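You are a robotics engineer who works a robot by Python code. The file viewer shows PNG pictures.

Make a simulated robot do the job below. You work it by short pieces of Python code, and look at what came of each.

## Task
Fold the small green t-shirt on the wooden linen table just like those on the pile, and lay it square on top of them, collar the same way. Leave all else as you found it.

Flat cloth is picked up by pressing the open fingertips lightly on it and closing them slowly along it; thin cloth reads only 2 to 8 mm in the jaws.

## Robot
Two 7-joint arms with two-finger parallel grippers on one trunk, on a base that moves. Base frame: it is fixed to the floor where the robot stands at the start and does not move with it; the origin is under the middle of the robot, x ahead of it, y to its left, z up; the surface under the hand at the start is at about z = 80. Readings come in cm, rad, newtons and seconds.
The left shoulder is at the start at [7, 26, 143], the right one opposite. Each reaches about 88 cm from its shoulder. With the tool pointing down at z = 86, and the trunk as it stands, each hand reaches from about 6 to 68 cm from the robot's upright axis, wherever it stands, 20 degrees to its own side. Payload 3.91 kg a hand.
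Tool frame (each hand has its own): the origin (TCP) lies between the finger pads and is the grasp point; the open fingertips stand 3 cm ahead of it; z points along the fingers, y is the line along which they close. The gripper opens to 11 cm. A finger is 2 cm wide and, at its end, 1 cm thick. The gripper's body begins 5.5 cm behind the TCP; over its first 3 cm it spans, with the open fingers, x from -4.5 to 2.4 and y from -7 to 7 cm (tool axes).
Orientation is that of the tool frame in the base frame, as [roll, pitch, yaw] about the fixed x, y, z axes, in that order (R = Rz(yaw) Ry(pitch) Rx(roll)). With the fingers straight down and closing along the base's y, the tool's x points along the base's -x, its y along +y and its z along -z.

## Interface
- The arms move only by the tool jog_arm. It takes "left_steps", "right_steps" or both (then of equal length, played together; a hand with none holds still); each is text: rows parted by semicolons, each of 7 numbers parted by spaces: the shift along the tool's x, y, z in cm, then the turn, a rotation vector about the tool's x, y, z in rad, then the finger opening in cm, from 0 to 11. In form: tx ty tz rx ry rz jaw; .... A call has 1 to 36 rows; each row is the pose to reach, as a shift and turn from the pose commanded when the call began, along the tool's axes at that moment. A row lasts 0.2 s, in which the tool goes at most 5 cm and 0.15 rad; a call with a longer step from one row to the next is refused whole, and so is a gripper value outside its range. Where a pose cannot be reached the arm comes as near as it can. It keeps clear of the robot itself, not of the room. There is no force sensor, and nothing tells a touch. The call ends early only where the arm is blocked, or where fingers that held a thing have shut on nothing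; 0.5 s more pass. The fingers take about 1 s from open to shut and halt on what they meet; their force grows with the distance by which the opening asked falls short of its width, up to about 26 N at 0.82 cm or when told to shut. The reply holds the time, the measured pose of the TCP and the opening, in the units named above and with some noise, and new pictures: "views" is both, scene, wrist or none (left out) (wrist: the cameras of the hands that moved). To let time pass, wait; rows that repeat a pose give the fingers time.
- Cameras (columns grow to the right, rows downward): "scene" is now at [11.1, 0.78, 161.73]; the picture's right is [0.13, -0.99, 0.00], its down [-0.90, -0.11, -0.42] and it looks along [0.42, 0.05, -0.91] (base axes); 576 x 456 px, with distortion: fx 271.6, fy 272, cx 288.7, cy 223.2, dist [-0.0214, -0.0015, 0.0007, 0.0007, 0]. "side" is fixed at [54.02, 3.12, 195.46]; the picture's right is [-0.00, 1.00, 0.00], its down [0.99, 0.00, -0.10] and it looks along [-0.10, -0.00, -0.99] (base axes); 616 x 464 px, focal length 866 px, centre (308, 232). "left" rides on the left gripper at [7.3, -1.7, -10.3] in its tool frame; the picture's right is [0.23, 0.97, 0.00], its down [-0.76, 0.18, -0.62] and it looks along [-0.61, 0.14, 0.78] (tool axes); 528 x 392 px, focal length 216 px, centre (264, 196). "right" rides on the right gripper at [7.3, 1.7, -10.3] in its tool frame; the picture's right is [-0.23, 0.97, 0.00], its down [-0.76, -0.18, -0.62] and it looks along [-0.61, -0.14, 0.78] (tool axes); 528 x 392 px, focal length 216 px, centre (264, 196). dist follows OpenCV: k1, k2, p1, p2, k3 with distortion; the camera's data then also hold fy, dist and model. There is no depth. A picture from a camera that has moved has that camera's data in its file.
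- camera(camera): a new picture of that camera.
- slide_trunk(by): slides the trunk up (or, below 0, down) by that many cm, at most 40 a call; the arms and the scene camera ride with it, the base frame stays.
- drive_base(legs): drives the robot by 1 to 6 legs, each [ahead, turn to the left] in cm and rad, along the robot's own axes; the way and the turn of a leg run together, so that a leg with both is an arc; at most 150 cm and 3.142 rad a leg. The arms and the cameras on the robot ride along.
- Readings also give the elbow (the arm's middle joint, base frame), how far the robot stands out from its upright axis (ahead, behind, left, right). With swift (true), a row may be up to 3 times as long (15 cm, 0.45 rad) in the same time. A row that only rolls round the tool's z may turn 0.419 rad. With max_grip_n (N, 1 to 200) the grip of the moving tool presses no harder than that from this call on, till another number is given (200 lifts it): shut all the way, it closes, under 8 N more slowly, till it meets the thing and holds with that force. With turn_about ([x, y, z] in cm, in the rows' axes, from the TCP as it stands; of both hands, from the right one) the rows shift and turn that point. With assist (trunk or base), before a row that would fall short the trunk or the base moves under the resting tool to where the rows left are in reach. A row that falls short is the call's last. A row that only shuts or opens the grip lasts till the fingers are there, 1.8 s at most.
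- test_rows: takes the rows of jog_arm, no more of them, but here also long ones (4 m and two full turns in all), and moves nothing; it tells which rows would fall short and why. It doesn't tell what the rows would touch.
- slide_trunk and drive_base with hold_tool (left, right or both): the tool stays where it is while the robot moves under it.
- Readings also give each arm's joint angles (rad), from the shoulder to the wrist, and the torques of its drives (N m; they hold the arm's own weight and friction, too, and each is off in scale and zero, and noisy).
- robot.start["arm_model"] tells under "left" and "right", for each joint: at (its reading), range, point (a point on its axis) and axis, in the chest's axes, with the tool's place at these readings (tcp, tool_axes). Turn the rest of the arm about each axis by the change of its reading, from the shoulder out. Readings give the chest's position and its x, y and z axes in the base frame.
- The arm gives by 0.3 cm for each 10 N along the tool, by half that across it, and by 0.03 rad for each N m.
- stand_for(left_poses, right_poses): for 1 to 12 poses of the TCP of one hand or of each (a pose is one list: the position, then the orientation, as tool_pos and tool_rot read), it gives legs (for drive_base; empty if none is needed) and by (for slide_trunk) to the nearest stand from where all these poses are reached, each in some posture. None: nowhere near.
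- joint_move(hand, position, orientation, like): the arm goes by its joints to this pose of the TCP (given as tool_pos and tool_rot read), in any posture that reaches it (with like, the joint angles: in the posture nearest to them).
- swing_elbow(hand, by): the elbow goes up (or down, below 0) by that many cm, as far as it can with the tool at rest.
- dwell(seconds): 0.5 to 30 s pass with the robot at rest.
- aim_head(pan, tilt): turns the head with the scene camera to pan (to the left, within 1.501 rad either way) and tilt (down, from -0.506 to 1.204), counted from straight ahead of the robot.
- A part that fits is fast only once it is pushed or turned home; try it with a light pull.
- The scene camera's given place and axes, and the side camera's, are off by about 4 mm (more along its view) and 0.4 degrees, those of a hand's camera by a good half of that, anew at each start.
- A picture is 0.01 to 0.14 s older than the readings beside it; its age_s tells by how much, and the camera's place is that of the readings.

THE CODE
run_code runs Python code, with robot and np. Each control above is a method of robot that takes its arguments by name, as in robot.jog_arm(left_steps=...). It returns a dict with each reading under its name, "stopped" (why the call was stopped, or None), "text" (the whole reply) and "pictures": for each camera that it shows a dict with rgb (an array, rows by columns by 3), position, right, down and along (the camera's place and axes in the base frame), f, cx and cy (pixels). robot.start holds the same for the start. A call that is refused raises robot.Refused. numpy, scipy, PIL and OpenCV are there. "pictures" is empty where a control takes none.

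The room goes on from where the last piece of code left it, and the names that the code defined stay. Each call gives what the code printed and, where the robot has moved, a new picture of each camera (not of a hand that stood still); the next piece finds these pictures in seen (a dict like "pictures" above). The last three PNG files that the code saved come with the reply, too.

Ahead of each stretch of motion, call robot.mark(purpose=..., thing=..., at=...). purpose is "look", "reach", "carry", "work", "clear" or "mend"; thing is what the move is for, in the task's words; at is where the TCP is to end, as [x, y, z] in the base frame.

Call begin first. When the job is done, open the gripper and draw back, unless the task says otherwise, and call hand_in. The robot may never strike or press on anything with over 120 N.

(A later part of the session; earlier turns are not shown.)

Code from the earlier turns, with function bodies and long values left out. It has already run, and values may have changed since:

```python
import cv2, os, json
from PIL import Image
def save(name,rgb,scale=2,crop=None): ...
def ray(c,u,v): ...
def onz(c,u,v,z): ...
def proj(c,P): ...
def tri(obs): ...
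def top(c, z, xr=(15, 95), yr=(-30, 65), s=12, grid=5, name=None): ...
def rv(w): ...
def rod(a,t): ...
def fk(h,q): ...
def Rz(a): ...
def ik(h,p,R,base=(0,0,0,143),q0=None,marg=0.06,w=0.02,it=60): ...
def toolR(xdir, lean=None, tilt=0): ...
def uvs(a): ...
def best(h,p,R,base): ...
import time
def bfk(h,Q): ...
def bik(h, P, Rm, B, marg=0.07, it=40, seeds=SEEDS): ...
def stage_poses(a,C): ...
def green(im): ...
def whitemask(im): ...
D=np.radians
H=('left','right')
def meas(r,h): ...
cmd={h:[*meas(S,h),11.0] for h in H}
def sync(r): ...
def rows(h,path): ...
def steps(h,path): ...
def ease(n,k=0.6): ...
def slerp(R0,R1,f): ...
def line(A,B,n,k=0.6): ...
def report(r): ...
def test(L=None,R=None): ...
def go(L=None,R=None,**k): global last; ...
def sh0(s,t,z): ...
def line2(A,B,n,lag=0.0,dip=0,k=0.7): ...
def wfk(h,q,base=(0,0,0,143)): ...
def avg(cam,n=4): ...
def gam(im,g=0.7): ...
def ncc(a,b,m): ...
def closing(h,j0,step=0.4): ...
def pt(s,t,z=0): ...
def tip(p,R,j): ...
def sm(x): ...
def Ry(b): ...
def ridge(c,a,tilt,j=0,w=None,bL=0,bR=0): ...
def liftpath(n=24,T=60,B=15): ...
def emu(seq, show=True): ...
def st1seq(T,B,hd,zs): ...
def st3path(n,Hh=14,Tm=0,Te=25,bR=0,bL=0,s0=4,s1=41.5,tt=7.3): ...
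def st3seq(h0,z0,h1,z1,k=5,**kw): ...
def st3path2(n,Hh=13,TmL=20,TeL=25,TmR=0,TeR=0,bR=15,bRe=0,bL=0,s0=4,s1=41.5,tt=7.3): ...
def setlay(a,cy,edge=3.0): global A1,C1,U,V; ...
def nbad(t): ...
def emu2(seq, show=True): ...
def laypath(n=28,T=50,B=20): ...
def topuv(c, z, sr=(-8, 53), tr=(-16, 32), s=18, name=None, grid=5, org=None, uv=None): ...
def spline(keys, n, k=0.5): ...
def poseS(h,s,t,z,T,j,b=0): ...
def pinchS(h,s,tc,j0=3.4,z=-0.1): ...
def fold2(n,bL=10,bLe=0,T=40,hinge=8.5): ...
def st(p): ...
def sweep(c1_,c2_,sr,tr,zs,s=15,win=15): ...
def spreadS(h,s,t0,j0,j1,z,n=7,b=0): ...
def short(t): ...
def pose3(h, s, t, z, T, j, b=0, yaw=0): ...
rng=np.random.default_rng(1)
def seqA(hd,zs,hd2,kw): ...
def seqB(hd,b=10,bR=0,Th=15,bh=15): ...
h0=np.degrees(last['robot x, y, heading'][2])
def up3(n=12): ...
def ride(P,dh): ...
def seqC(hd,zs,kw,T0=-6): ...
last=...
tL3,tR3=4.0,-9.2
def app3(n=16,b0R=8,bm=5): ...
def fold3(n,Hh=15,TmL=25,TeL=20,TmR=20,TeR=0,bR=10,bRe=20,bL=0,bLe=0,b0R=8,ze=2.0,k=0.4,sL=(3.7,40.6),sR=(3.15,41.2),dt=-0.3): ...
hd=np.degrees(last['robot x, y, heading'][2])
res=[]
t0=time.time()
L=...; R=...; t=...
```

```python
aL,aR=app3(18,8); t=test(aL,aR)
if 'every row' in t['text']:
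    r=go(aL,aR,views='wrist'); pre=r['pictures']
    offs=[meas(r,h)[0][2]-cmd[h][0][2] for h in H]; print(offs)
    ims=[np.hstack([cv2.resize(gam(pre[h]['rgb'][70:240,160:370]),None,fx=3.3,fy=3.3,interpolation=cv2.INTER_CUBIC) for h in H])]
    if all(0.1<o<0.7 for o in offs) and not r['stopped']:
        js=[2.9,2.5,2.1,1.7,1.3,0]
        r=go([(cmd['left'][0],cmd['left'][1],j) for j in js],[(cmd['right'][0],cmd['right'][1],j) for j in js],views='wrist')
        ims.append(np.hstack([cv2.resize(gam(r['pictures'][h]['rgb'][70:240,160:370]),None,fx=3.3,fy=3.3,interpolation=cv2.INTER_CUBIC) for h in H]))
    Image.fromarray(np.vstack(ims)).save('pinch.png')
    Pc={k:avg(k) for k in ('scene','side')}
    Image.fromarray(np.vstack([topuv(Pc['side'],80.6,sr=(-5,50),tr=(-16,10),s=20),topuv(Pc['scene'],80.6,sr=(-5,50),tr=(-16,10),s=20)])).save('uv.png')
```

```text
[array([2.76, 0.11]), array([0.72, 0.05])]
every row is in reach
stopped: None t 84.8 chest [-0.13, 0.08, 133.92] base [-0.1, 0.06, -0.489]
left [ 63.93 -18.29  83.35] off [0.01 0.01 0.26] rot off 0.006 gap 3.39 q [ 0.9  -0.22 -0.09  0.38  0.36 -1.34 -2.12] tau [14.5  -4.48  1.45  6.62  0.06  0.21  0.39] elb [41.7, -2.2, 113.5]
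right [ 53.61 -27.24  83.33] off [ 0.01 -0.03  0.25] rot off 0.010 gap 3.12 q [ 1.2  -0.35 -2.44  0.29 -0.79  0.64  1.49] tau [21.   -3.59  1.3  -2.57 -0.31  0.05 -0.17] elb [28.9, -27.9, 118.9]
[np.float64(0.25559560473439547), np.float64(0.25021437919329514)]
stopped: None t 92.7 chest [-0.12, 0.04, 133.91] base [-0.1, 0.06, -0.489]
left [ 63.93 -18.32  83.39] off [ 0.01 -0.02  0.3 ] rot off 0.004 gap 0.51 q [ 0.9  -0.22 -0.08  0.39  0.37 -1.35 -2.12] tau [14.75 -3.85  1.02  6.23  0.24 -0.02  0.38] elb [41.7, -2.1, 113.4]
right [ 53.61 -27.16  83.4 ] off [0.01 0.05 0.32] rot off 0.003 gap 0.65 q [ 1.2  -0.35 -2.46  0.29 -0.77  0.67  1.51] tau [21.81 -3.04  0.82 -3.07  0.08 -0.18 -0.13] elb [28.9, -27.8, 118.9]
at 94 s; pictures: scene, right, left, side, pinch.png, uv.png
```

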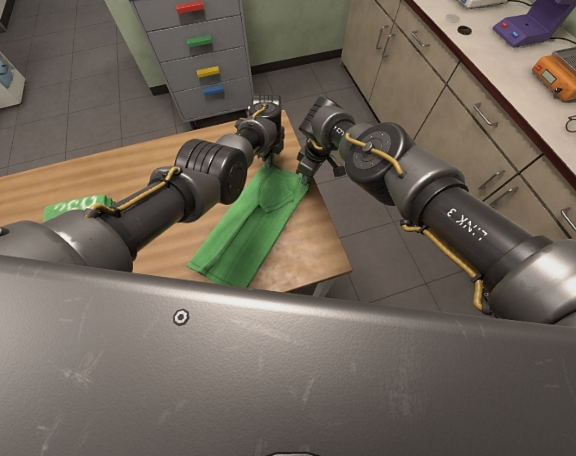

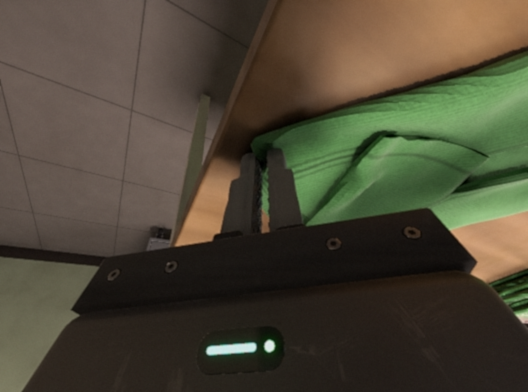

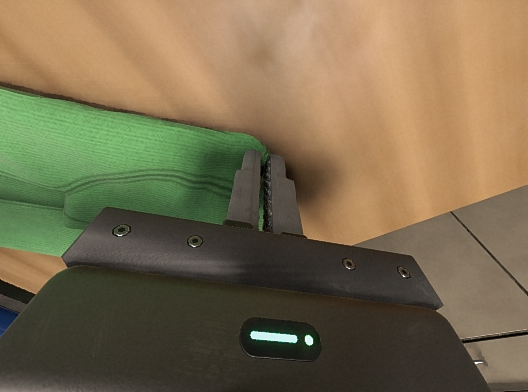

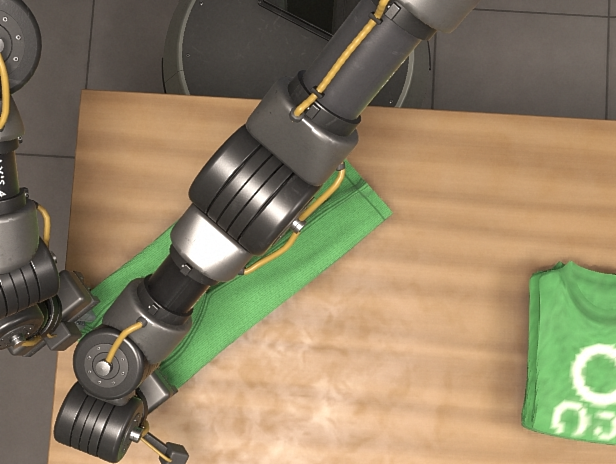

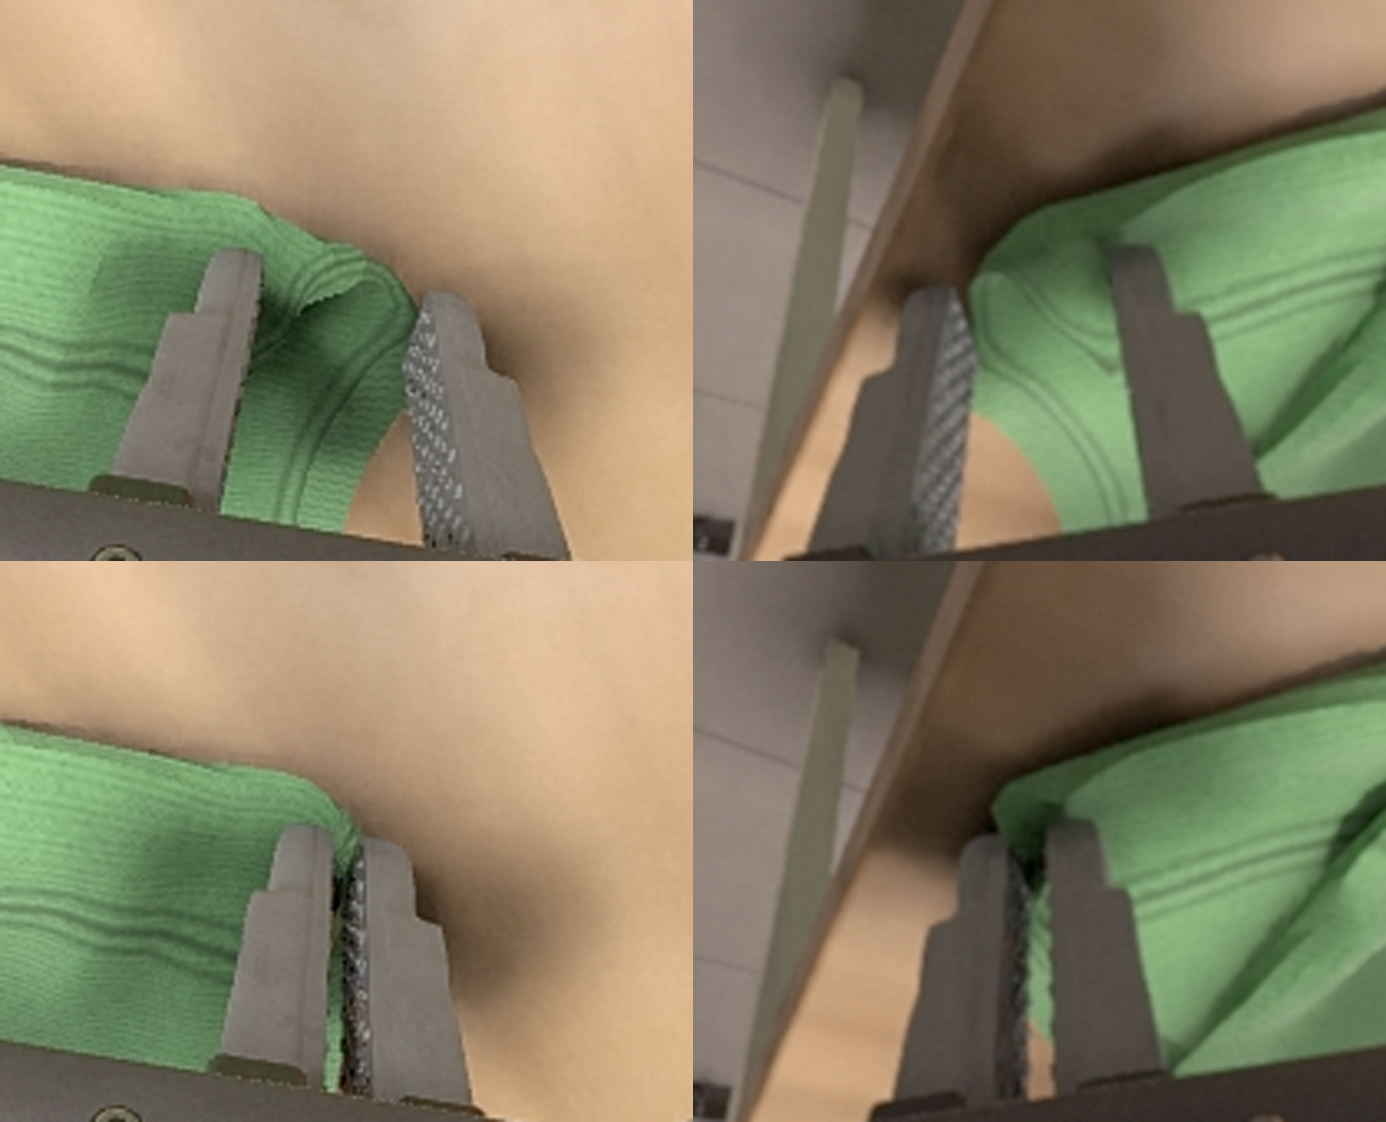

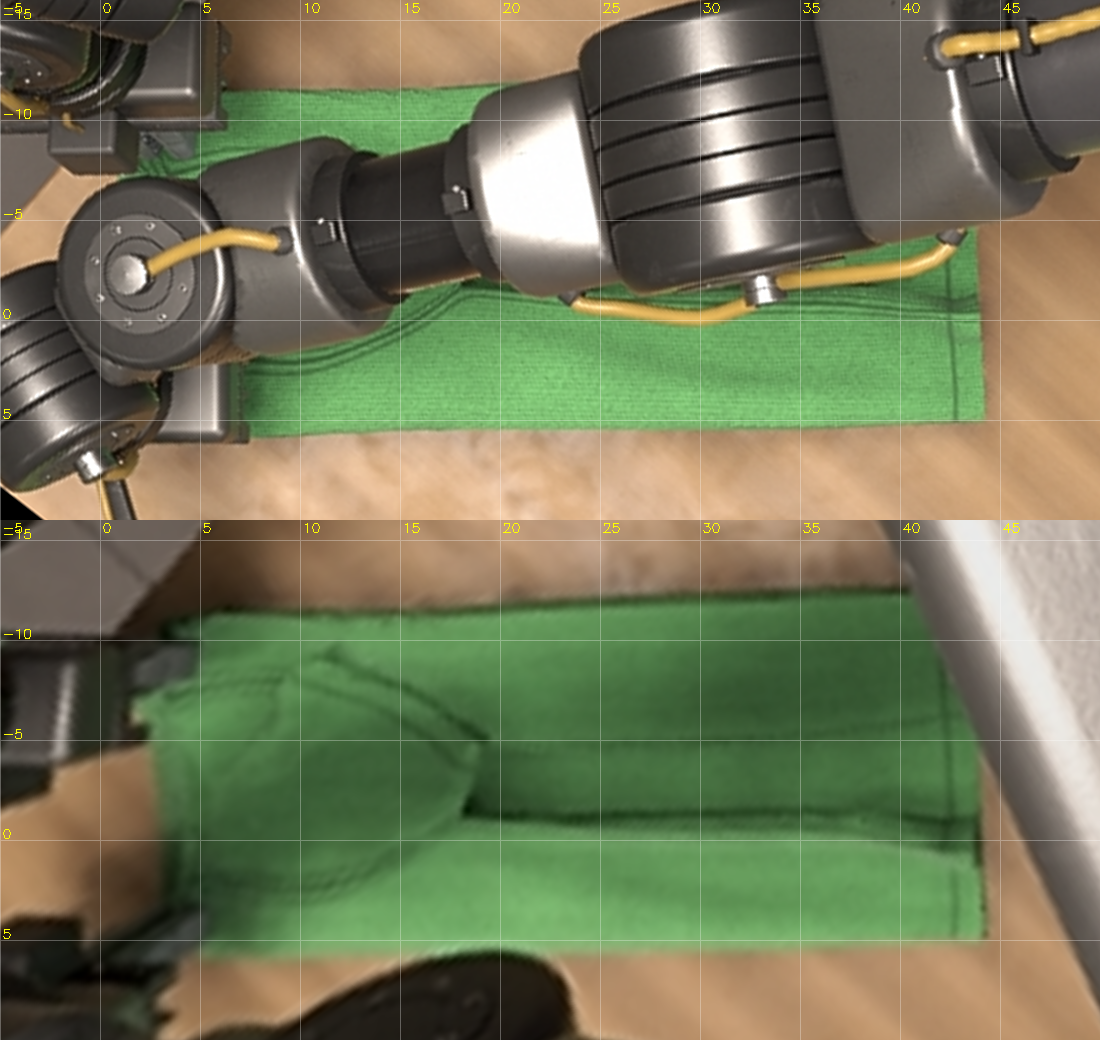

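```python
hd=np.degrees(last['robot x, y, heading'][2]); zs=last['chest position'][2]; print(hd,zs,{h:cmd[h][0] for h in H})
def f3(f,Hh=15,TmL=15,TeL=30,TmR=20,TeR=0,bR=15,bRe=20,bL=0,bLe=0,b0R=8,ze=2.2,sL=(3.7,40.9),sR=(3.15,41.1),dt=-1.1):
    w=(np.sqrt(1+0.09)-np.sqrt((2*f-1)**2+0.09))/(np.sqrt(1.09)-0.3); z=0.4+(Hh-1)*w+(ze-0.4)*f; b=np.sin(np.pi*f)
    return (pose3('left',sL[0]+(sL[1]-sL[0])*f,tL3+dt*f,z,-3.5*(1-f)+TeL*f+TmL*b,0,bL*b+bLe*f),
            pose3('right',sR[0]+(sR[1]-sR[0])*f,tR3+dt*f,z,-6*(1-f)+TeR*f+TmR*b,0,b0R*(1-f)+bR*b+bRe*f))
res=[];t0=time.time()
while time.time()-t0<70:
    kw=dict(TmL=int(rng.choice([10,20])),TeL=int(rng.choice([25,35])),TmR=int(rng.choice([0,10,20])),TeR=int(rng.choice([15,25,35])),bR=int(rng.choice([10,20])),bRe=int(rng.choice([10,20,30])),bL=int(rng.choice([0,8])))
    h2=float(rng.choice([hd,-16,-12,-8])); fm=float(rng.choice([0.65,0.8]))
    seq=[(*f3(f,**kw),hd,zs) for f in np.linspace(0,fm,19)[1:]]+[(*f3(fm,**kw),hd+(h2-hd)*k/4,zs) for k in (1,2,3,4)]+[(*f3(f,**kw),h2,zs) for f in np.linspace(fm,1,9)[1:]]
    t=emu(seq,False); res.append((nbad(t),kw['bRe']-kw['TeR'],round(h2),fm,kw,short(t)))
res.sort(key=lambda x:x[:2]);print(len(res))
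for x in res[:22]: print(x)
```

```text
-28.017636181897256 133.91 {'left': array([ 63.92, -18.3 ,  83.09]), 'right': array([ 53.6 , -27.21,  83.08])}
206
(0, -5, -12, 0.8, {'TmL': 20, 'TeL': 25, 'TmR': 20, 'TeR': 35, 'bR': 20, 'bRe': 30, 'bL': 8}, 'ok')
(0, -5, -16, 0.8, {'TmL': 10, 'TeL': 25, 'TmR': 0, 'TeR': 35, 'bR': 20, 'bRe': 30, 'bL': 8}, 'ok')
(0, -5, -8, 0.8, {'TmL': 20, 'TeL': 35, 'TmR': 20, 'TeR': 35, 'bR': 20, 'bRe': 30, 'bL': 8}, 'ok')
(0, -5, -16, 0.8, {'TmL': 20, 'TeL': 25, 'TmR': 20, 'TeR': 35, 'bR': 20, 'bRe': 30, 'bL': 0}, 'ok')
(0, -5, -16, 0.8, {'TmL': 10, 'TeL': 25, 'TmR': 0, 'TeR': 35, 'bR': 20, 'bRe': 30, 'bL': 8}, 'ok')
(0, 5, -16, 0.8, {'TmL': 20, 'TeL': 25, 'TmR': 10, 'TeR': 25, 'bR': 20, 'bRe': 30, 'bL': 0}, 'ok')
(0, 5, -16, 0.8, {'TmL': 10, 'TeL': 25, 'TmR': 0, 'TeR': 25, 'bR': 20, 'bRe': 30, 'bL': 8}, 'ok')
(0, 5, -12, 0.8, {'TmL': 10, 'TeL': 25, 'TmR': 0, 'TeR': 25, 'bR': 20, 'bRe': 30, 'bL': 0}, 'ok')
(0, 5, -12, 0.8, {'TmL': 20, 'TeL': 25, 'TmR': 10, 'TeR': 25, 'bR': 20, 'bRe': 30, 'bL': 0}, 'ok')
(0, 5, -8, 0.8, {'TmL': 20, 'TeL': 35, 'TmR': 10, 'TeR': 25, 'bR': 20, 'bRe': 30, 'bL': 8}, 'ok')
(0, 15, -28, 0.65, {'TmL': 20, 'TeL': 35, 'TmR': 20, 'TeR': 15, 'bR': 20, 'bRe': 30, 'bL': 0}, 'ok')
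(0, 15, -8, 0.8, {'TmL': 10, 'TeL': 25, 'TmR': 10, 'TeR': 15, 'bR': 20, 'bRe': 30, 'bL': 0}, 'ok')
(0, 15, -16, 0.65, {'TmL': 10, 'TeL': 25, 'TmR': 20, 'TeR': 15, 'bR': 20, 'bRe': 30, 'bL': 0}, 'ok')
(0, 15, -8, 0.65, {'TmL': 10, 'TeL': 35, 'TmR': 20, 'TeR': 15, 'bR': 20, 'bRe': 30, 'bL': 0}, 'ok')
(0, 15, -28, 0.8, {'TmL': 20, 'TeL': 25, 'TmR': 20, 'TeR': 15, 'bR': 20, 'bRe': 30, 'bL': 8}, 'ok')
(0, 15, -28, 0.65, {'TmL': 10, 'TeL': 25, 'TmR': 10, 'TeR': 15, 'bR': 20, 'bRe': 30, 'bL': 8}, 'ok')
(0, 15, -12, 0.65, {'TmL': 10, 'TeL': 25, 'TmR': 20, 'TeR': 15, 'bR': 20, 'bRe': 30, 'bL': 8}, 'ok')
(0, 15, -28, 0.65, {'TmL': 20, 'TeL': 35, 'TmR': 0, 'TeR': 15, 'bR': 10, 'bRe': 30, 'bL': 0}, 'ok')
(0, 15, -12, 0.8, {'TmL': 10, 'TeL': 35, 'TmR': 0, 'TeR': 15, 'bR': 20, 'bRe': 30, 'bL': 8}, 'ok')
(2, -5, -28, 0.65, {'TmL': 20, 'TeL': 25, 'TmR': 0, 'TeR': 35, 'bR': 20, 'bRe': 30, 'bL': 8}, "right: row 29 (row 29: the arm would meet the robot's body; short by 1.2 cm and 0.017 rad; no clear posture reaches the last pose from here; it does with the base -10.0 cm ahead and 0.0 to t")
(2, 5, -16, 0.65, {'TmL': 20, 'TeL': 35, 'TmR': 0, 'TeR': 15, 'bR': 10, 'bRe': 20, 'bL': 0}, "right: row 29 (row 29: the arm would meet the robot's body; short by 2.0 cm and 0.017 rad[post])")
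(2, 15, -16, 0.65, {'TmL': 10, 'TeL': 35, 'TmR': 0, 'TeR': 15, 'bR': 20, 'bRe': 30, 'bL': 0}, "right: row 29 (row 29: the arm would meet the robot's body; short by 0.7 cm and 0.017 rad[post])")
at 94 s; pictures: scene, side
```

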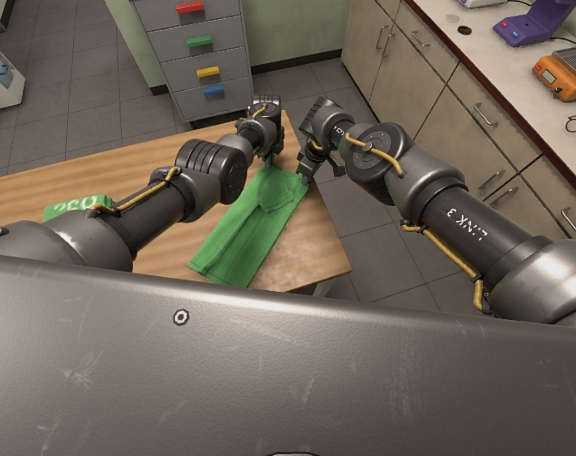

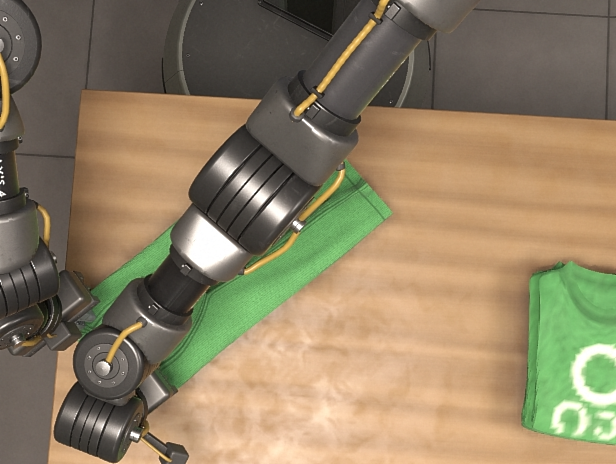

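```python
kw=dict(TmL=20,TeL=25,TmR=10,TeR=25,bR=20,bRe=30,bL=0)
P=[f3(0.8*f,**kw) for f in ease(28,0.6)]; L=[p[0] for p in P];R=[p[1] for p in P]
t=test(L,R)
if 'every row' in t['text']:
    robot.mark(purpose='work',thing='small green t-shirt',at=f3(1,**kw)[0][0].round(1).tolist())
    r=go(L,R,views='none')
    Pd={k:avg(k,2) for k in ('left','right','scene','side')}
    Image.fromarray(np.vstack([topuv(Pd['side'],80.6,sr=(10,55),tr=(-18,10),s=20),topuv(Pd['scene'],80.6,sr=(10,55),tr=(-18,10),s=20)])).save('uv.png')
    Image.fromarray(np.hstack([cv2.resize(gam(Pd[h]['rgb'][0:260,60:460]),None,fx=1.8,fy=1.8,interpolation=cv2.INTER_CUBIC) for h in H])).save('pinch.png')
```

```text
[array([1.84, 0.05]), array([1.81, 0.05])]
every row is in reach
stopped: None t 100.4 chest [0.03, -0.0, 133.92] base [-0.1, 0.06, -0.489]
left [43.82  5.99 91.44] off [-0.02  0.01  0.01] rot off 0.005 gap 0.46 q [-0.2   0.01 -0.15  2.35  1.19 -1.7  -3.  ] tau [ 1.5   0.28  1.57  7.9  -0.31  0.21  0.44] elb [14.4, 21.9, 96.2]
right [32.3  -3.66 90.99] off [-0.01  0.01 -0.04] rot off 0.004 gap 0.29 q [ 0.78 -0.12 -1.72  1.89 -1.37 -1.5   1.98] tau [13.93 -7.1   6.59  3.74  0.45 -0.61 -0.1 ] elb [20.4, -31.7, 107.1]
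at 101 s; pictures: scene, right, left, side, uv.png, pinch.png
```

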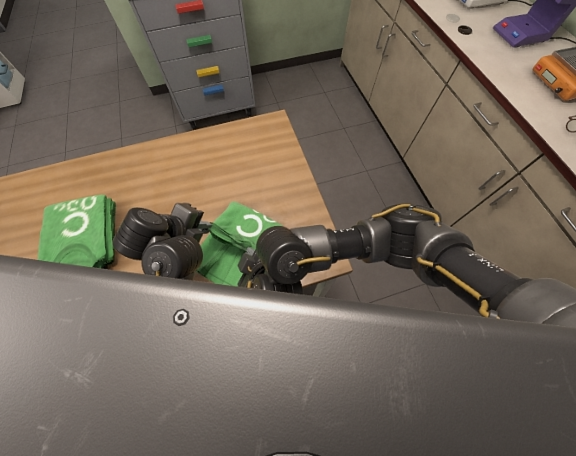

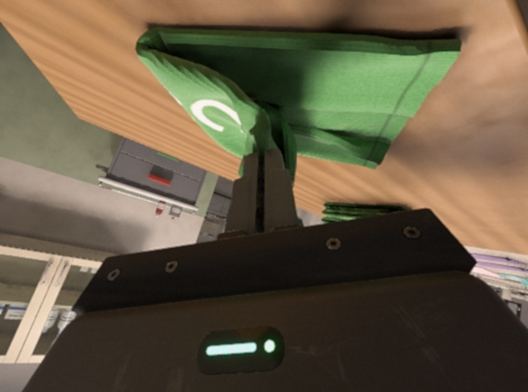

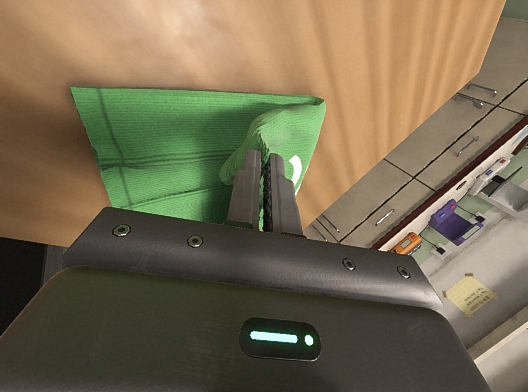

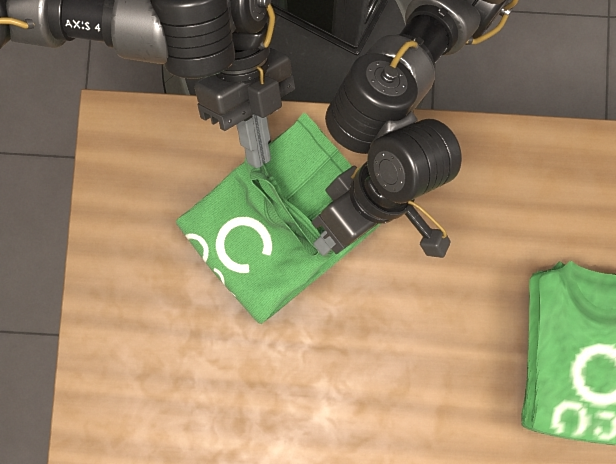

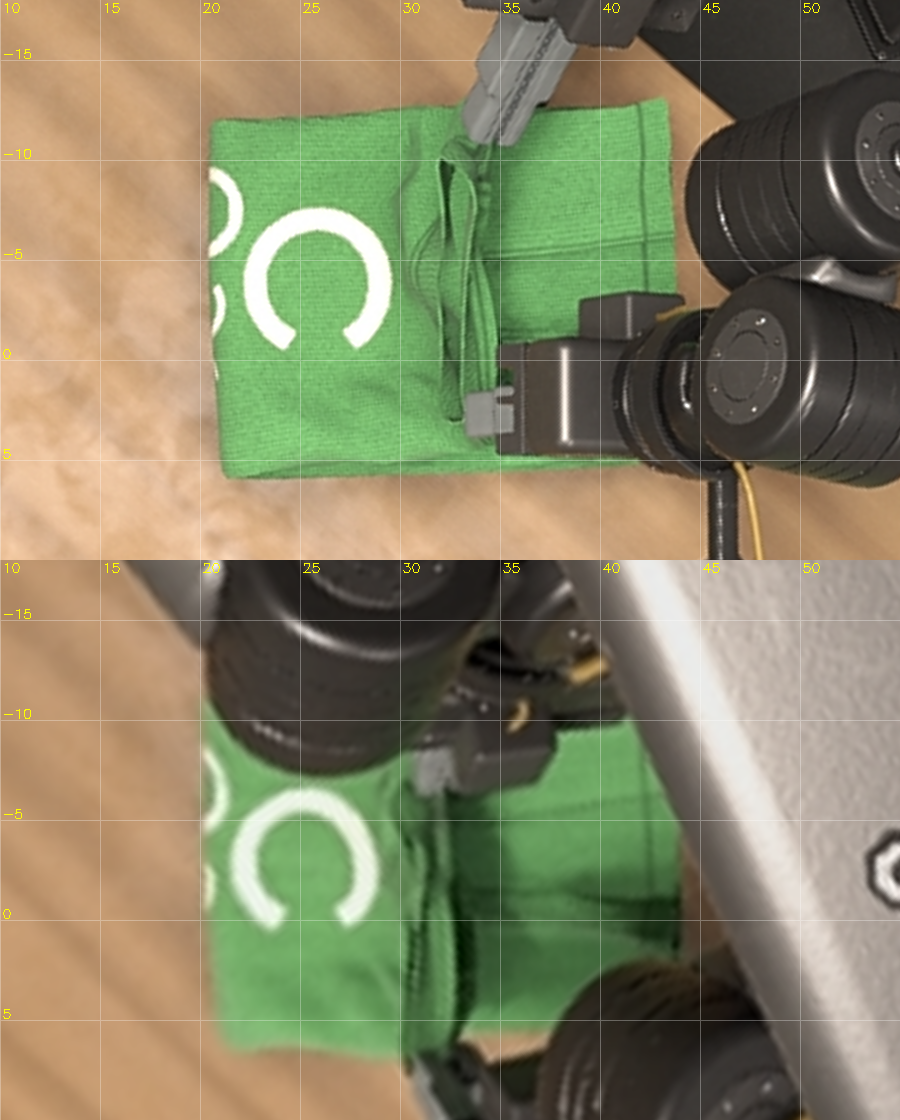

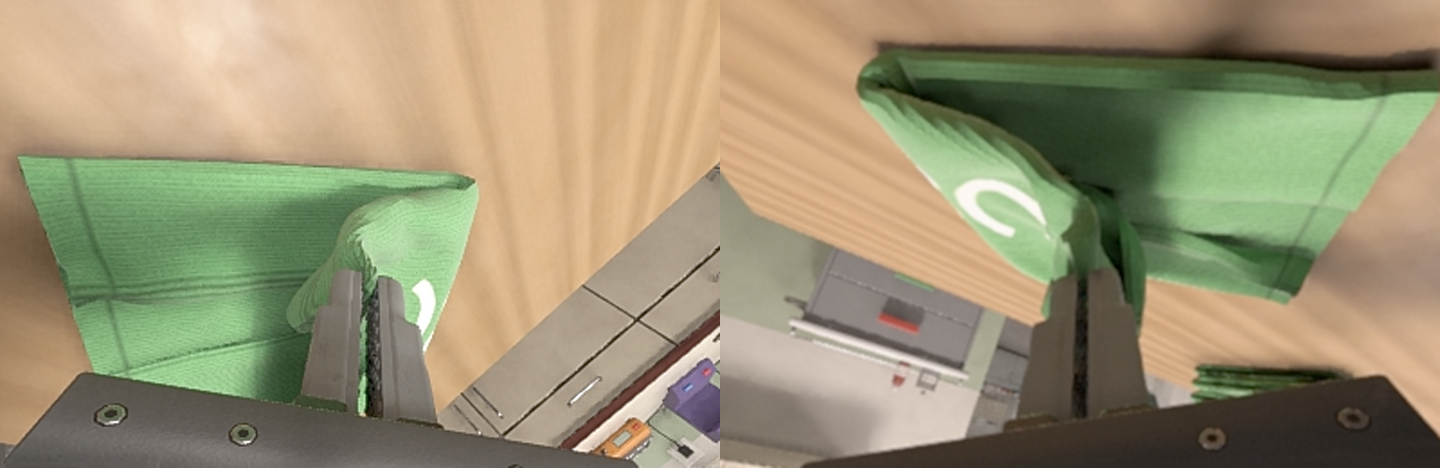

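```python
def par(f,kw):
    k=dict(Hh=15,ze=2.2);k.update(kw);b=np.sin(np.pi*f);w=(np.sqrt(1.09)-np.sqrt((2*f-1)**2+0.09))/(np.sqrt(1.09)-0.3);z=0.4+14*w+1.8*f
    return [3.7+37.2*f,tL3-1.1*f,z,-3.5*(1-f)+k['TeL']*f+k['TmL']*b,0,k['bL']*b],[3.15+37.95*f,tR3-1.1*f,z,-6*(1-f)+k['TeR']*f+k['TmR']*b,0,8*(1-f)+k['bR']*b+k['bRe']*f]
pL,pR=par(0.8,kw); print(np.round(pL,1),np.round(pR,1))
def end3(n,TeL,TeR,bRe,bLe=0,sL=41.3,sR=41.2,tl=2.8,tr=-10.4,zL=2.1,zR=2.3):
    L=[];R=[]
    for f in ease(n,0.6):
        g=np.array([f,f,f**1.5,f,f,f])
        L.append(pose3('left',*(np.array(pL)+g*(np.array([sL,tl,zL,TeL,0,bLe])-pL))));R.append(pose3('right',*(np.array(pR)+g*(np.array([sR,tr,zR,TeR,0,bRe])-pR))))
    return L,R
c=(tuple(cmd['left']),tuple(cmd['right']))
for h2 in (hd,-14,-8):
    for TeL,TeR,bRe in ((30,25,30),(30,25,20),(30,15,20),(30,5,15),(30,0,10),(15,0,0)):
        L,R=end3(10,TeL,TeR,bRe)
        print(round(h2),TeL,TeR,bRe,short(emu([(*c,hd+(h2-hd)*k/4,zs) for k in (1,2,3,4)]+[(l,r,h2,zs) for l,r in zip(L,R)],False))[:150])
```

```text
[33.5  3.1  8.9 31.1  0.   0. ] [ 33.5 -10.1   8.9  24.7   0.   37.4]
-28 30 25 30 left: row 7 (row 7: joint 5 at its end ; short by 0.8 cm and 0.0 rad[post])
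-28 30 25 20 left: row 7 (row 7: joint 5 at its end ; short by 0.8 cm and 0.0 rad[post]) | right: row 14 (row 14: the arm would meet the robot's body; short by 0.7
-28 30 15 20 left: row 7 (row 7: joint 5 at its end ; short by 0.8 cm and 0.0 rad[post])
-28 30 5 15 left: row 7 (row 7: joint 5 at its end ; short by 0.8 cm and 0.0 rad[post]) | right: row 14 (row 14: the arm would meet the robot's body; short by 0.7
-28 30 0 10 left: row 7 (row 7: joint 5 at its end ; short by 0.8 cm and 0.0 rad[post]) | right: row 12 (row 12: the arm would meet the robot's body; short by 1.1
-28 15 0 0 right: row 10 (row 10: the arm would meet the robot's body; short by 0.6 cm and 0.052 rad; the last pose is in reach with the trunk moved by -55.0 cm)
-14 30 25 30 left: row 8 (row 8: the arm would meet the robot's body; short by 1.2 cm and 0.0 rad[post])
-14 30 25 20 left: row 8 (row 8: the arm would meet the robot's body; short by 1.2 cm and 0.0 rad[post])
-14 30 15 20 left: row 8 (row 8: the arm would meet the robot's body; short by 1.2 cm and 0.0 rad[post])
-14 30 5 15 left: row 8 (row 8: the arm would meet the robot's body; short by 1.2 cm and 0.0 rad[post])
-14 30 0 10 left: row 8 (row 8: the arm would meet the robot's body; short by 1.2 cm and 0.0 rad[post])
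-14 15 0 0 right: row 13 (row 13: the arm would meet the robot's body; short by 1.0 cm and 0.07 rad[post])
-8 30 25 30 left: row 8 (row 8: the arm would meet the robot's body; short by 1.2 cm and 0.0 rad[post])
-8 30 25 20 left: row 8 (row 8: the arm would meet the robot's body; short by 1.2 cm and 0.0 rad[post])
-8 30 15 20 left: row 8 (row 8: the arm would meet the robot's body; short by 1.2 cm and 0.0 rad[post])
-8 30 5 15 left: row 8 (row 8: the arm would meet the robot's body; short by 1.2 cm and 0.0 rad[post])
-8 30 0 10 left: row 8 (row 8: the arm would meet the robot's body; short by 1.2 cm and 0.0 rad[post])
-8 15 0 0 right: row 13 (row 13: the arm would meet the robot's body; short by 0.5 cm and 0.035 rad[post])
at 101 s; pictures: scene, side
```

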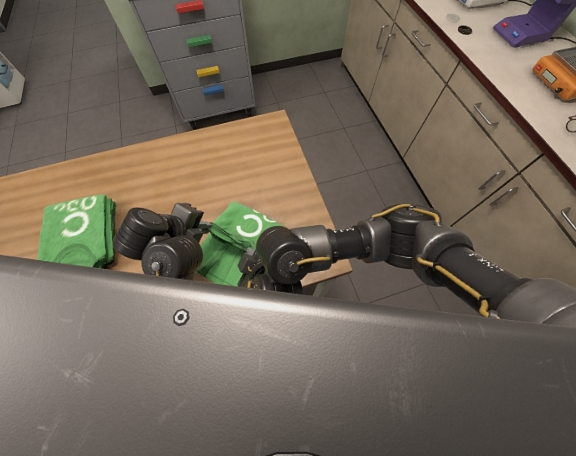

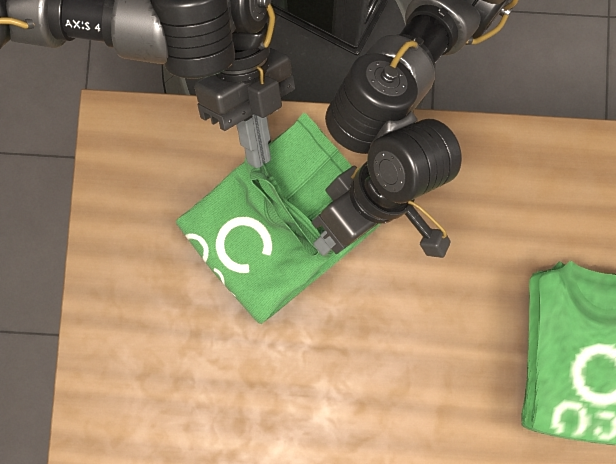

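```python
def rel3(TeL,TeR,bRe,bE=8,sL=41.3,sR=41.2,tl=2.8,tr=-10.4,zL=2.1,zR=2.3,n=9):
    kL=[[0,sL,tl,zL,TeL,0,0],[0.15,sL+0.5,tl,zL+0.1,TeL,1.6,0],[0.5,sL+2.6,tl,zL+0.15,TeL*0.8,2.4,0],[0.7,sL+3.8,tl,zL+1.0,TeL*0.6,2.6,0],[1,sL+3.6,tl,5.5,TeL*0.3,4,0]]
    kR=[[0,sR,tr,zR,TeR,0,bRe],[0.15,sR+0.5,tr,zR+0.1,TeR,1.6,bRe],[0.5,sR+2.6,tr,zR+0.15,TeR*0.8,2.4,bRe],[0.7,sR+3.8,tr,zR+1.0,TeR*0.6,2.6,bRe],[1,sR+3.6,tr,5.5,TeR*0.3,4,bRe]]
    return [pose3('left',*x) for x in spline(kL,n,0.2)],[pose3('right',*x) for x in spline(kR,n,0.2)]
for h2 in (-12,-6,0):
    for TeL,TeR,bRe in ((15,20,20),(20,20,20),(15,15,15),(20,25,25)):
        L,R=end3(8,TeL,TeR,bRe); l2,r2=rel3(TeL,TeR,bRe,n=7)
        seq=[(*c,hd+(h2-hd)*k/4,zs) for k in (1,2,3,4)]+[(l,r,h2,zs) for l,r in zip(L+l2,R+r2)]
        out=[]
        for bE in (0,8):
            g=[(l,r,h2,zs) for l,r in zip(line(l2[-1],pose3('left',40,2.8,0.8,0,7,0),5),line(r2[-1],pose3('right',40,-10.4,0.9,0,7,bE),5))]
            out.append(short(emu(seq+g,False))[:100])
        print(h2,TeL,TeR,bRe,out)
```

```text
-12 15 20 20 ["right: row 23 (row 23: the arm would meet the robot's body; short by 1.2 cm and 0.07 rad[post])", 'ok']
-12 20 20 20 ["right: row 23 (row 23: the arm would meet the robot's body; short by 1.2 cm and 0.07 rad[post])", 'ok']
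-12 15 15 15 ["right: row 23 (row 23: the arm would meet the robot's body; short by 1.3 cm and 0.052 rad[post])", 'ok']
-12 20 25 25 ["right: row 24 (row 24: the arm would meet the robot's body; short by 0.9 cm and 0.052 rad[post])", 'ok']
-6 15 20 20 ["right: row 24 (row 24: the arm would meet the robot's body; short by 0.7 cm and 0.035 rad[post])", 'ok']
-6 20 20 20 ["right: row 24 (row 24: the arm would meet the robot's body; short by 0.7 cm and 0.035 rad[post])", 'ok']
-6 15 15 15 ['ok', 'ok']
-6 20 25 25 ["right: row 24 (row 24: the arm would meet the robot's body; short by 0.8 cm and 0.052 rad[post])", 'ok']
0 15 20 20 ["left: row 4 (row 4: the arm would meet the robot's body; short by 2.6 cm and 0.052 rad[post])", "left: row 4 (row 4: the arm would meet the robot's body; short by 2.6 cm and 0.052 rad[post])"]
0 20 20 20 ["left: row 4 (row 4: the arm would meet the robot's body; short by 2.6 cm and 0.052 rad[post])", "left: row 4 (row 4: the arm would meet the robot's body; short by 2.6 cm and 0.052 rad[post])"]
0 15 15 15 ["left: row 4 (row 4: the arm would meet the robot's body; short by 2.6 cm and 0.052 rad[post])", "left: row 4 (row 4: the arm would meet the robot's body; short by 2.6 cm and 0.052 rad[post])"]
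0 20 25 25 ["left: row 4 (row 4: the arm would meet the robot's body; short by 2.6 cm and 0.052 rad[post])", "left: row 4 (row 4: the arm would meet the robot's body; short by 2.6 cm and 0.052 rad[post])"]
at 101 s; pictures: scene, side
```

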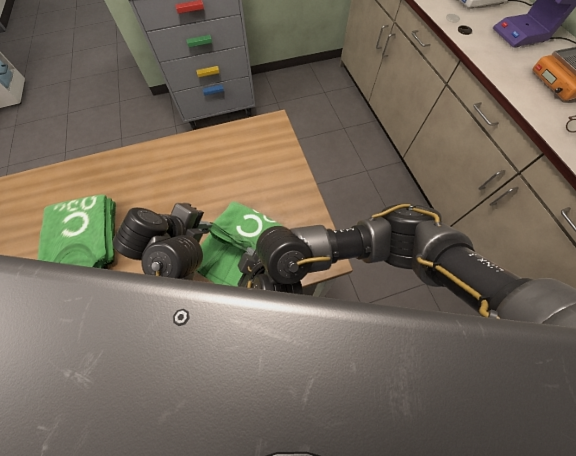

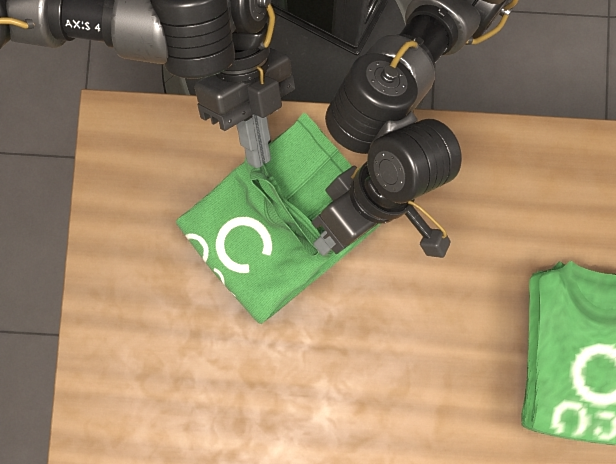

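```python
r=robot.drive_base(legs=[[0,float(D(19))]],hold_tool='both'); last=r; report(r); sync(r)
hd=np.degrees(last['robot x, y, heading'][2]); zs=last['chest position'][2]
if not r['stopped']:
    L,R=end3(12,20,20,20); t=test(L,R)
    if 'every row' in t['text']:
        r=go(L,R,views='none')
        Pe={k:avg(k,2) for k in ('left','right','scene','side')}
        Image.fromarray(np.vstack([topuv(Pe['side'],81.2,sr=(15,52),tr=(-18,10),s=24),topuv(Pe['scene'],81.2,sr=(15,52),tr=(-18,10),s=24)])).save('uv.png')
        Image.fromarray(np.hstack([cv2.resize(gam(Pe[h]['rgb'][20:260,80:450]),None,fx=2,fy=2,interpolation=cv2.INTER_CUBIC) for h in H])).save('pinch.png')
```

```text
stopped: None t 104.2 chest [0.03, -0.01, 133.98] base [0.2, 0.35, -0.158]
left [43.83  5.75 91.4 ] off [-0.01 -0.23 -0.03] rot off 0.004 gap 0.46 q [-0.01 -0.09 -0.39  2.11  1.04 -1.69 -2.96] tau [ 5.24 -5.19  1.16  7.75 -0.15  0.2   0.26] elb [12.8, 19.7, 96.4]
right [32.31 -3.76 90.97] off [-0.   -0.09 -0.06] rot off 0.005 gap 0.29 q [ 0.42  0.15 -1.31  2.08 -1.28 -1.79  1.64] tau [11.26 -3.86  3.31  4.8   0.36 -0.47 -0.1 ] elb [18.4, -32.1, 99.8]
[array([1.12, 0.02]), array([1.11, 0.03])]
every row is in reach
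stopped: None t 107.1 chest [0.04, 0.03, 133.99] base [0.2, 0.35, -0.159]
left [39.06 11.57 84.99] off [-0.02  0.02  0.07] rot off 0.003 gap 0.49 q [-0.15 -0.03 -0.32  2.08  0.94 -1.66 -2.94] tau [ 2.5  -3.39  1.79  8.25  0.01  0.15  0.28] elb [7.9, 23.0, 96.2]
right [27.99  2.73 84.95] off [0.02 0.07 0.  ] rot off 0.003 gap 0.29 q [ 0.25 -0.05 -1.26  1.77 -1.04 -1.84  1.39] tau [ 7.44 -8.25  1.97  5.76  0.35 -0.23 -0.18] elb [13.7, -23.8, 97.8]
at 107 s; pictures: scene, right, left, side, uv.png, pinch.png
```

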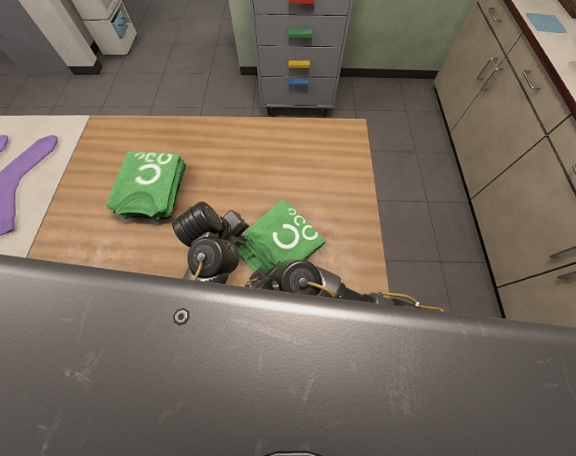

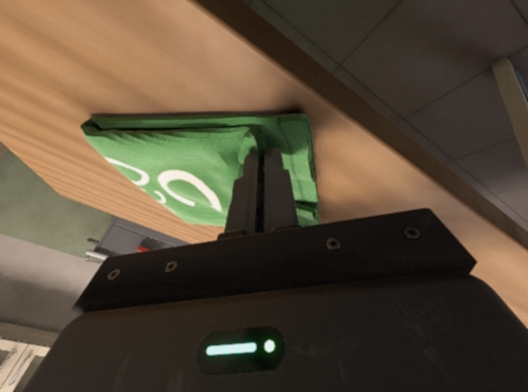

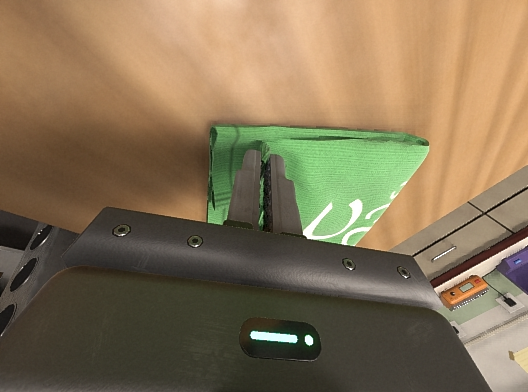

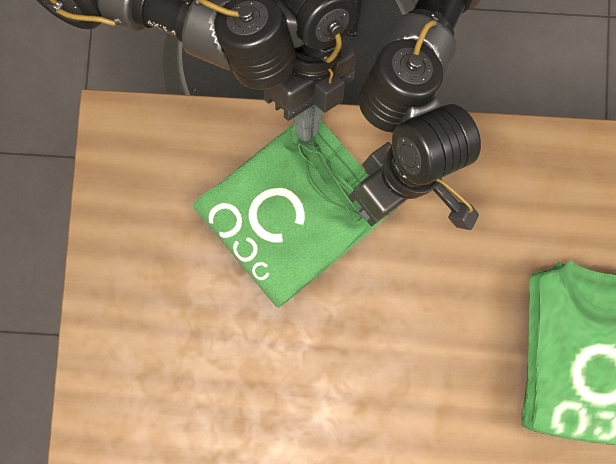

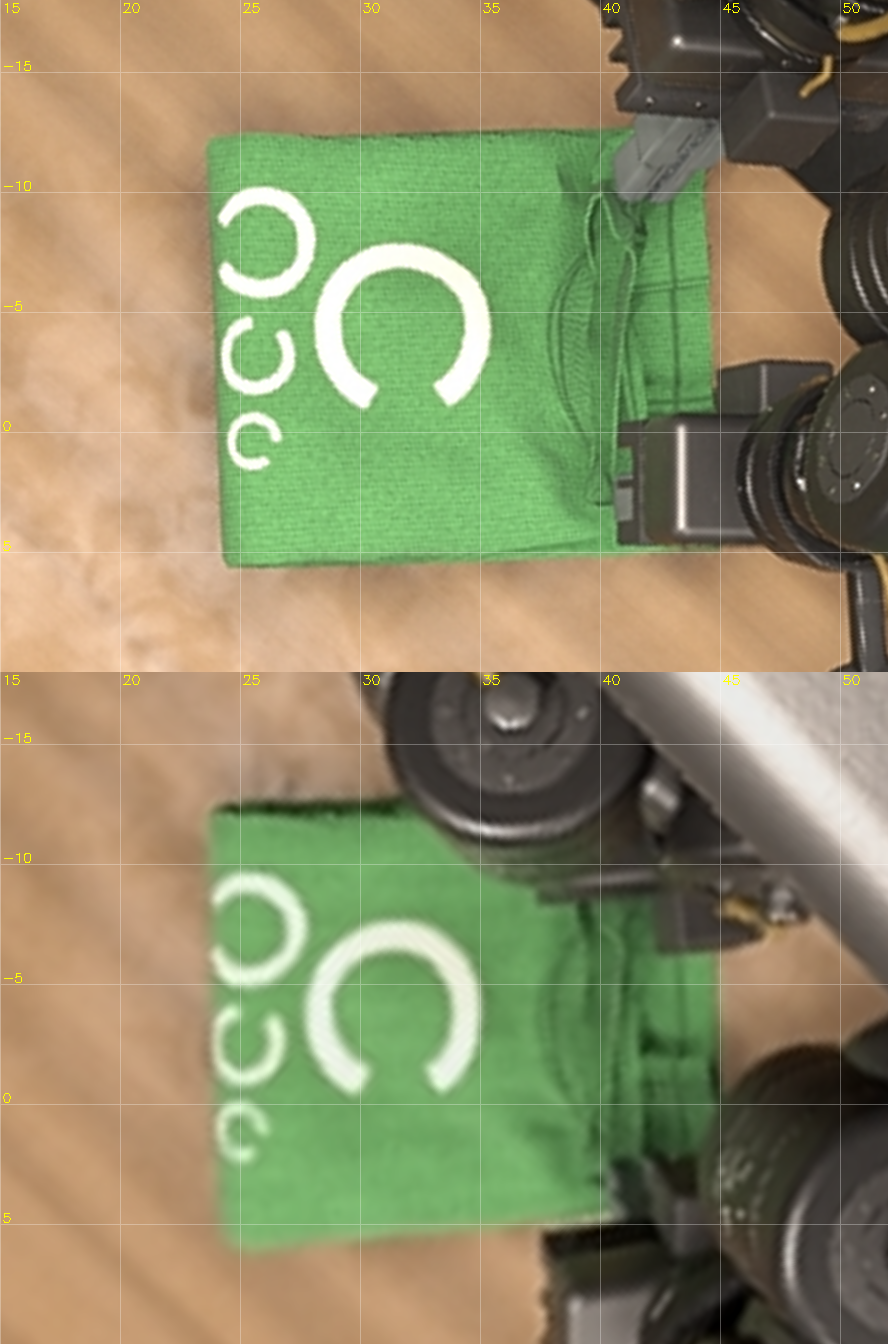

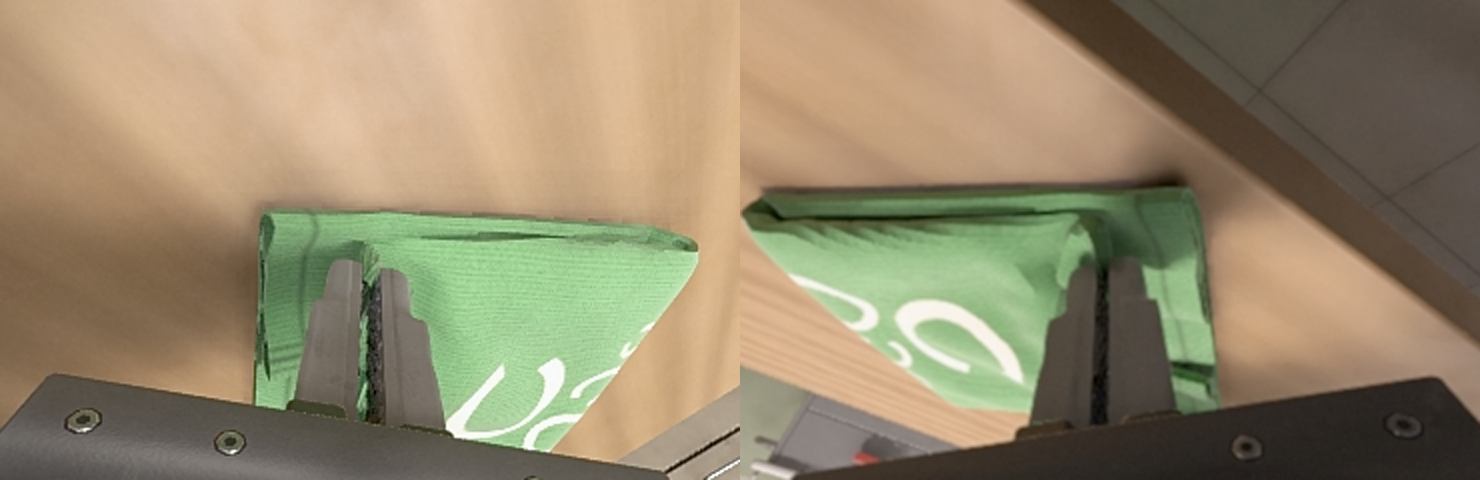

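```python
def rel3(n=13,bE=14):
    sL,sR,tl,tr=41.3,41.2,2.8,-10.4
    kL=[[0,sL,tl,2.1,20,0,0],[0.14,sL+0.5,tl,2.15,17,1.6,0],[0.4,sL+2.6,tl-0.3,2.05,9,2.2,0],[0.68,sL+5.2,tl-0.5,1.9,4,2.2,0],[0.82,sL+5.8,tl-0.4,3.0,3,2.6,0],[1,sL+4.5,tl,6,2,4,0]]
    kR=[[0,sR,tr,2.3,20,0,20],[0.14,sR+0.5,tr,2.3,17,1.6,20],[0.4,sR+2.6,tr+0.4,2.15,9,2.2,bE+2],[0.68,sR+5.2,tr+0.6,2.0,4,2.2,bE],[0.82,sR+5.8,tr+0.5,3.1,3,2.6,bE+2],[1,sR+4.5,tr,6,2,4,bE+6]]
    return [pose3('left',*x) for x in spline(kL,n,0.2)],[pose3('right',*x) for x in spline(kR,n,0.2)]
for bE in (14,20,26):
    L,R=rel3(16,bE); t=test(L,R)
    if 'every row' in t['text']: break
if 'every row' in t['text']:
    robot.mark(purpose='clear',thing='small green t-shirt',at=L[-1][0].round(1).tolist())
    r=go(L,R,views='none')
    Pf={k:avg(k,2) for k in ('left','right','scene','side')}
    Image.fromarray(np.vstack([topuv(Pf['side'],81.2,sr=(15,52),tr=(-18,10),s=24),topuv(Pf['scene'],81.2,sr=(15,52),tr=(-18,10),s=24)])).save('uv.png')
    Image.fromarray(np.hstack([cv2.resize(gam(Pf[h]['rgb'][20:260,80:450]),None,fx=2,fy=2,interpolation=cv2.INTER_CUBIC) for h in H])).save('pinch.png')
```

```text
[array([1.25, 0.04]), array([1.22, 0.04])]
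left hand would fall short: row 16 (row 16: joint 6 at its end (1 is at the shoulder); short by 1.0 cm and 0.0 rad; another posture of the arm reaches the last pose; with assist the robot looks for a place from which the rows are in reach)
[array([1.25, 0.04]), array([1.21, 0.04])]
left hand would fall short: row 16 (row 16: joint 6 at its end (1 is at the shoulder); short by 1.0 cm and 0.0 rad; another posture of the arm reaches the last pose; with assist the robot looks for a place from which the rows are in reach)
[array([1.25, 0.04]), array([1.2 , 0.06])]
left hand would fall short: row 16 (row 16: joint 6 at its end (1 is at the shoulder); short by 1.0 cm and 0.0 rad; another posture of the arm reaches the last pose; with assist the robot looks for a place from which the rows are in reach)
at 107 s; pictures: scene, side
```

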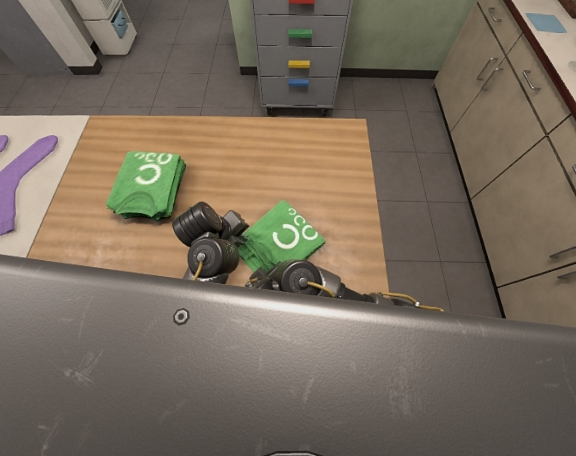

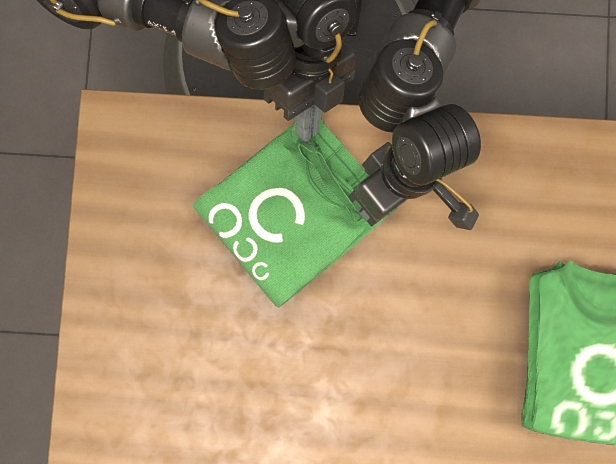

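```python
def rel3(n=13,bE=14):
    sL,sR,tl,tr=41.3,41.2,2.8,-10.4
    kL=[[0,sL,tl,2.1,20,0,0],[0.15,sL+0.5,tl,2.15,17,1.6,0],[0.43,sL+2.6,tl-0.3,2.05,9,2.2,0],[0.72,sL+5.2,tl-0.5,1.9,5,2.2,0],[0.87,sL+5.8,tl-0.4,3.0,6,2.6,0],[1,sL+5.2,tl,4.8,10,3.4,0]]
    kR=[[0,sR,tr,2.3,20,0,20],[0.15,sR+0.5,tr,2.3,17,1.6,20],[0.43,sR+2.6,tr+0.4,2.15,9,2.2,bE+2],[0.72,sR+5.2,tr+0.6,2.0,4,2.2,bE],[0.87,sR+5.8,tr+0.5,3.1,3,2.6,bE+2],[1,sR+5.2,tr,4.8,2,3.4,bE+5]]
    return [pose3('left',*x) for x in spline(kL,n,0.2)],[pose3('right',*x) for x in spline(kR,n,0.2)]
L,R=rel3(15,14); t=test(L,R)
if 'every row' in t['text']:
    robot.mark(purpose='clear',thing='small green t-shirt',at=L[-1][0].round(1).tolist())
    r=go(L,R,views='none')
    Pf={k:avg(k,2) for k in ('left','right','scene','side')}
    Image.fromarray(np.vstack([topuv(Pf['side'],81.2,sr=(15,52),tr=(-18,10),s=24),topuv(Pf['scene'],81.2,sr=(15,52),tr=(-18,10),s=24)])).save('uv.png')
    Image.fromarray(np.hstack([cv2.resize(gam(Pf[h]['rgb'][20:260,80:450]),None,fx=2,fy=2,interpolation=cv2.INTER_CUBIC) for h in H])).save('pinch.png')
```

```text
[array([0.94, 0.04]), array([0.97, 0.04])]
every row is in reach
stopped: None t 111.5 chest [0.02, 0.01, 134.0] base [0.2, 0.35, -0.159]
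left [36.16 15.27 87.74] off [-0.03  0.02 -0.01] rot off 0.006 gap 3.38 q [-0.09  0.31 -0.58  2.22  0.79 -1.88 -2.43] tau [3.52 2.48 2.89 8.65 0.01 0.   0.4 ] elb [11.8, 34.5, 97.4]
right [25.32  6.06 87.65] off [-0.02 -0.05  0.02] rot off 0.002 gap 3.38 q [ 0.07 -0.05 -1.1   1.92 -0.63 -1.71  0.89] tau [ 6.29 -8.27 -0.63  5.8   0.23  0.13 -0.08] elb [7.5, -23.0, 96.5]
at 111 s; pictures: scene, right, left, side, uv.png, pinch.png
```

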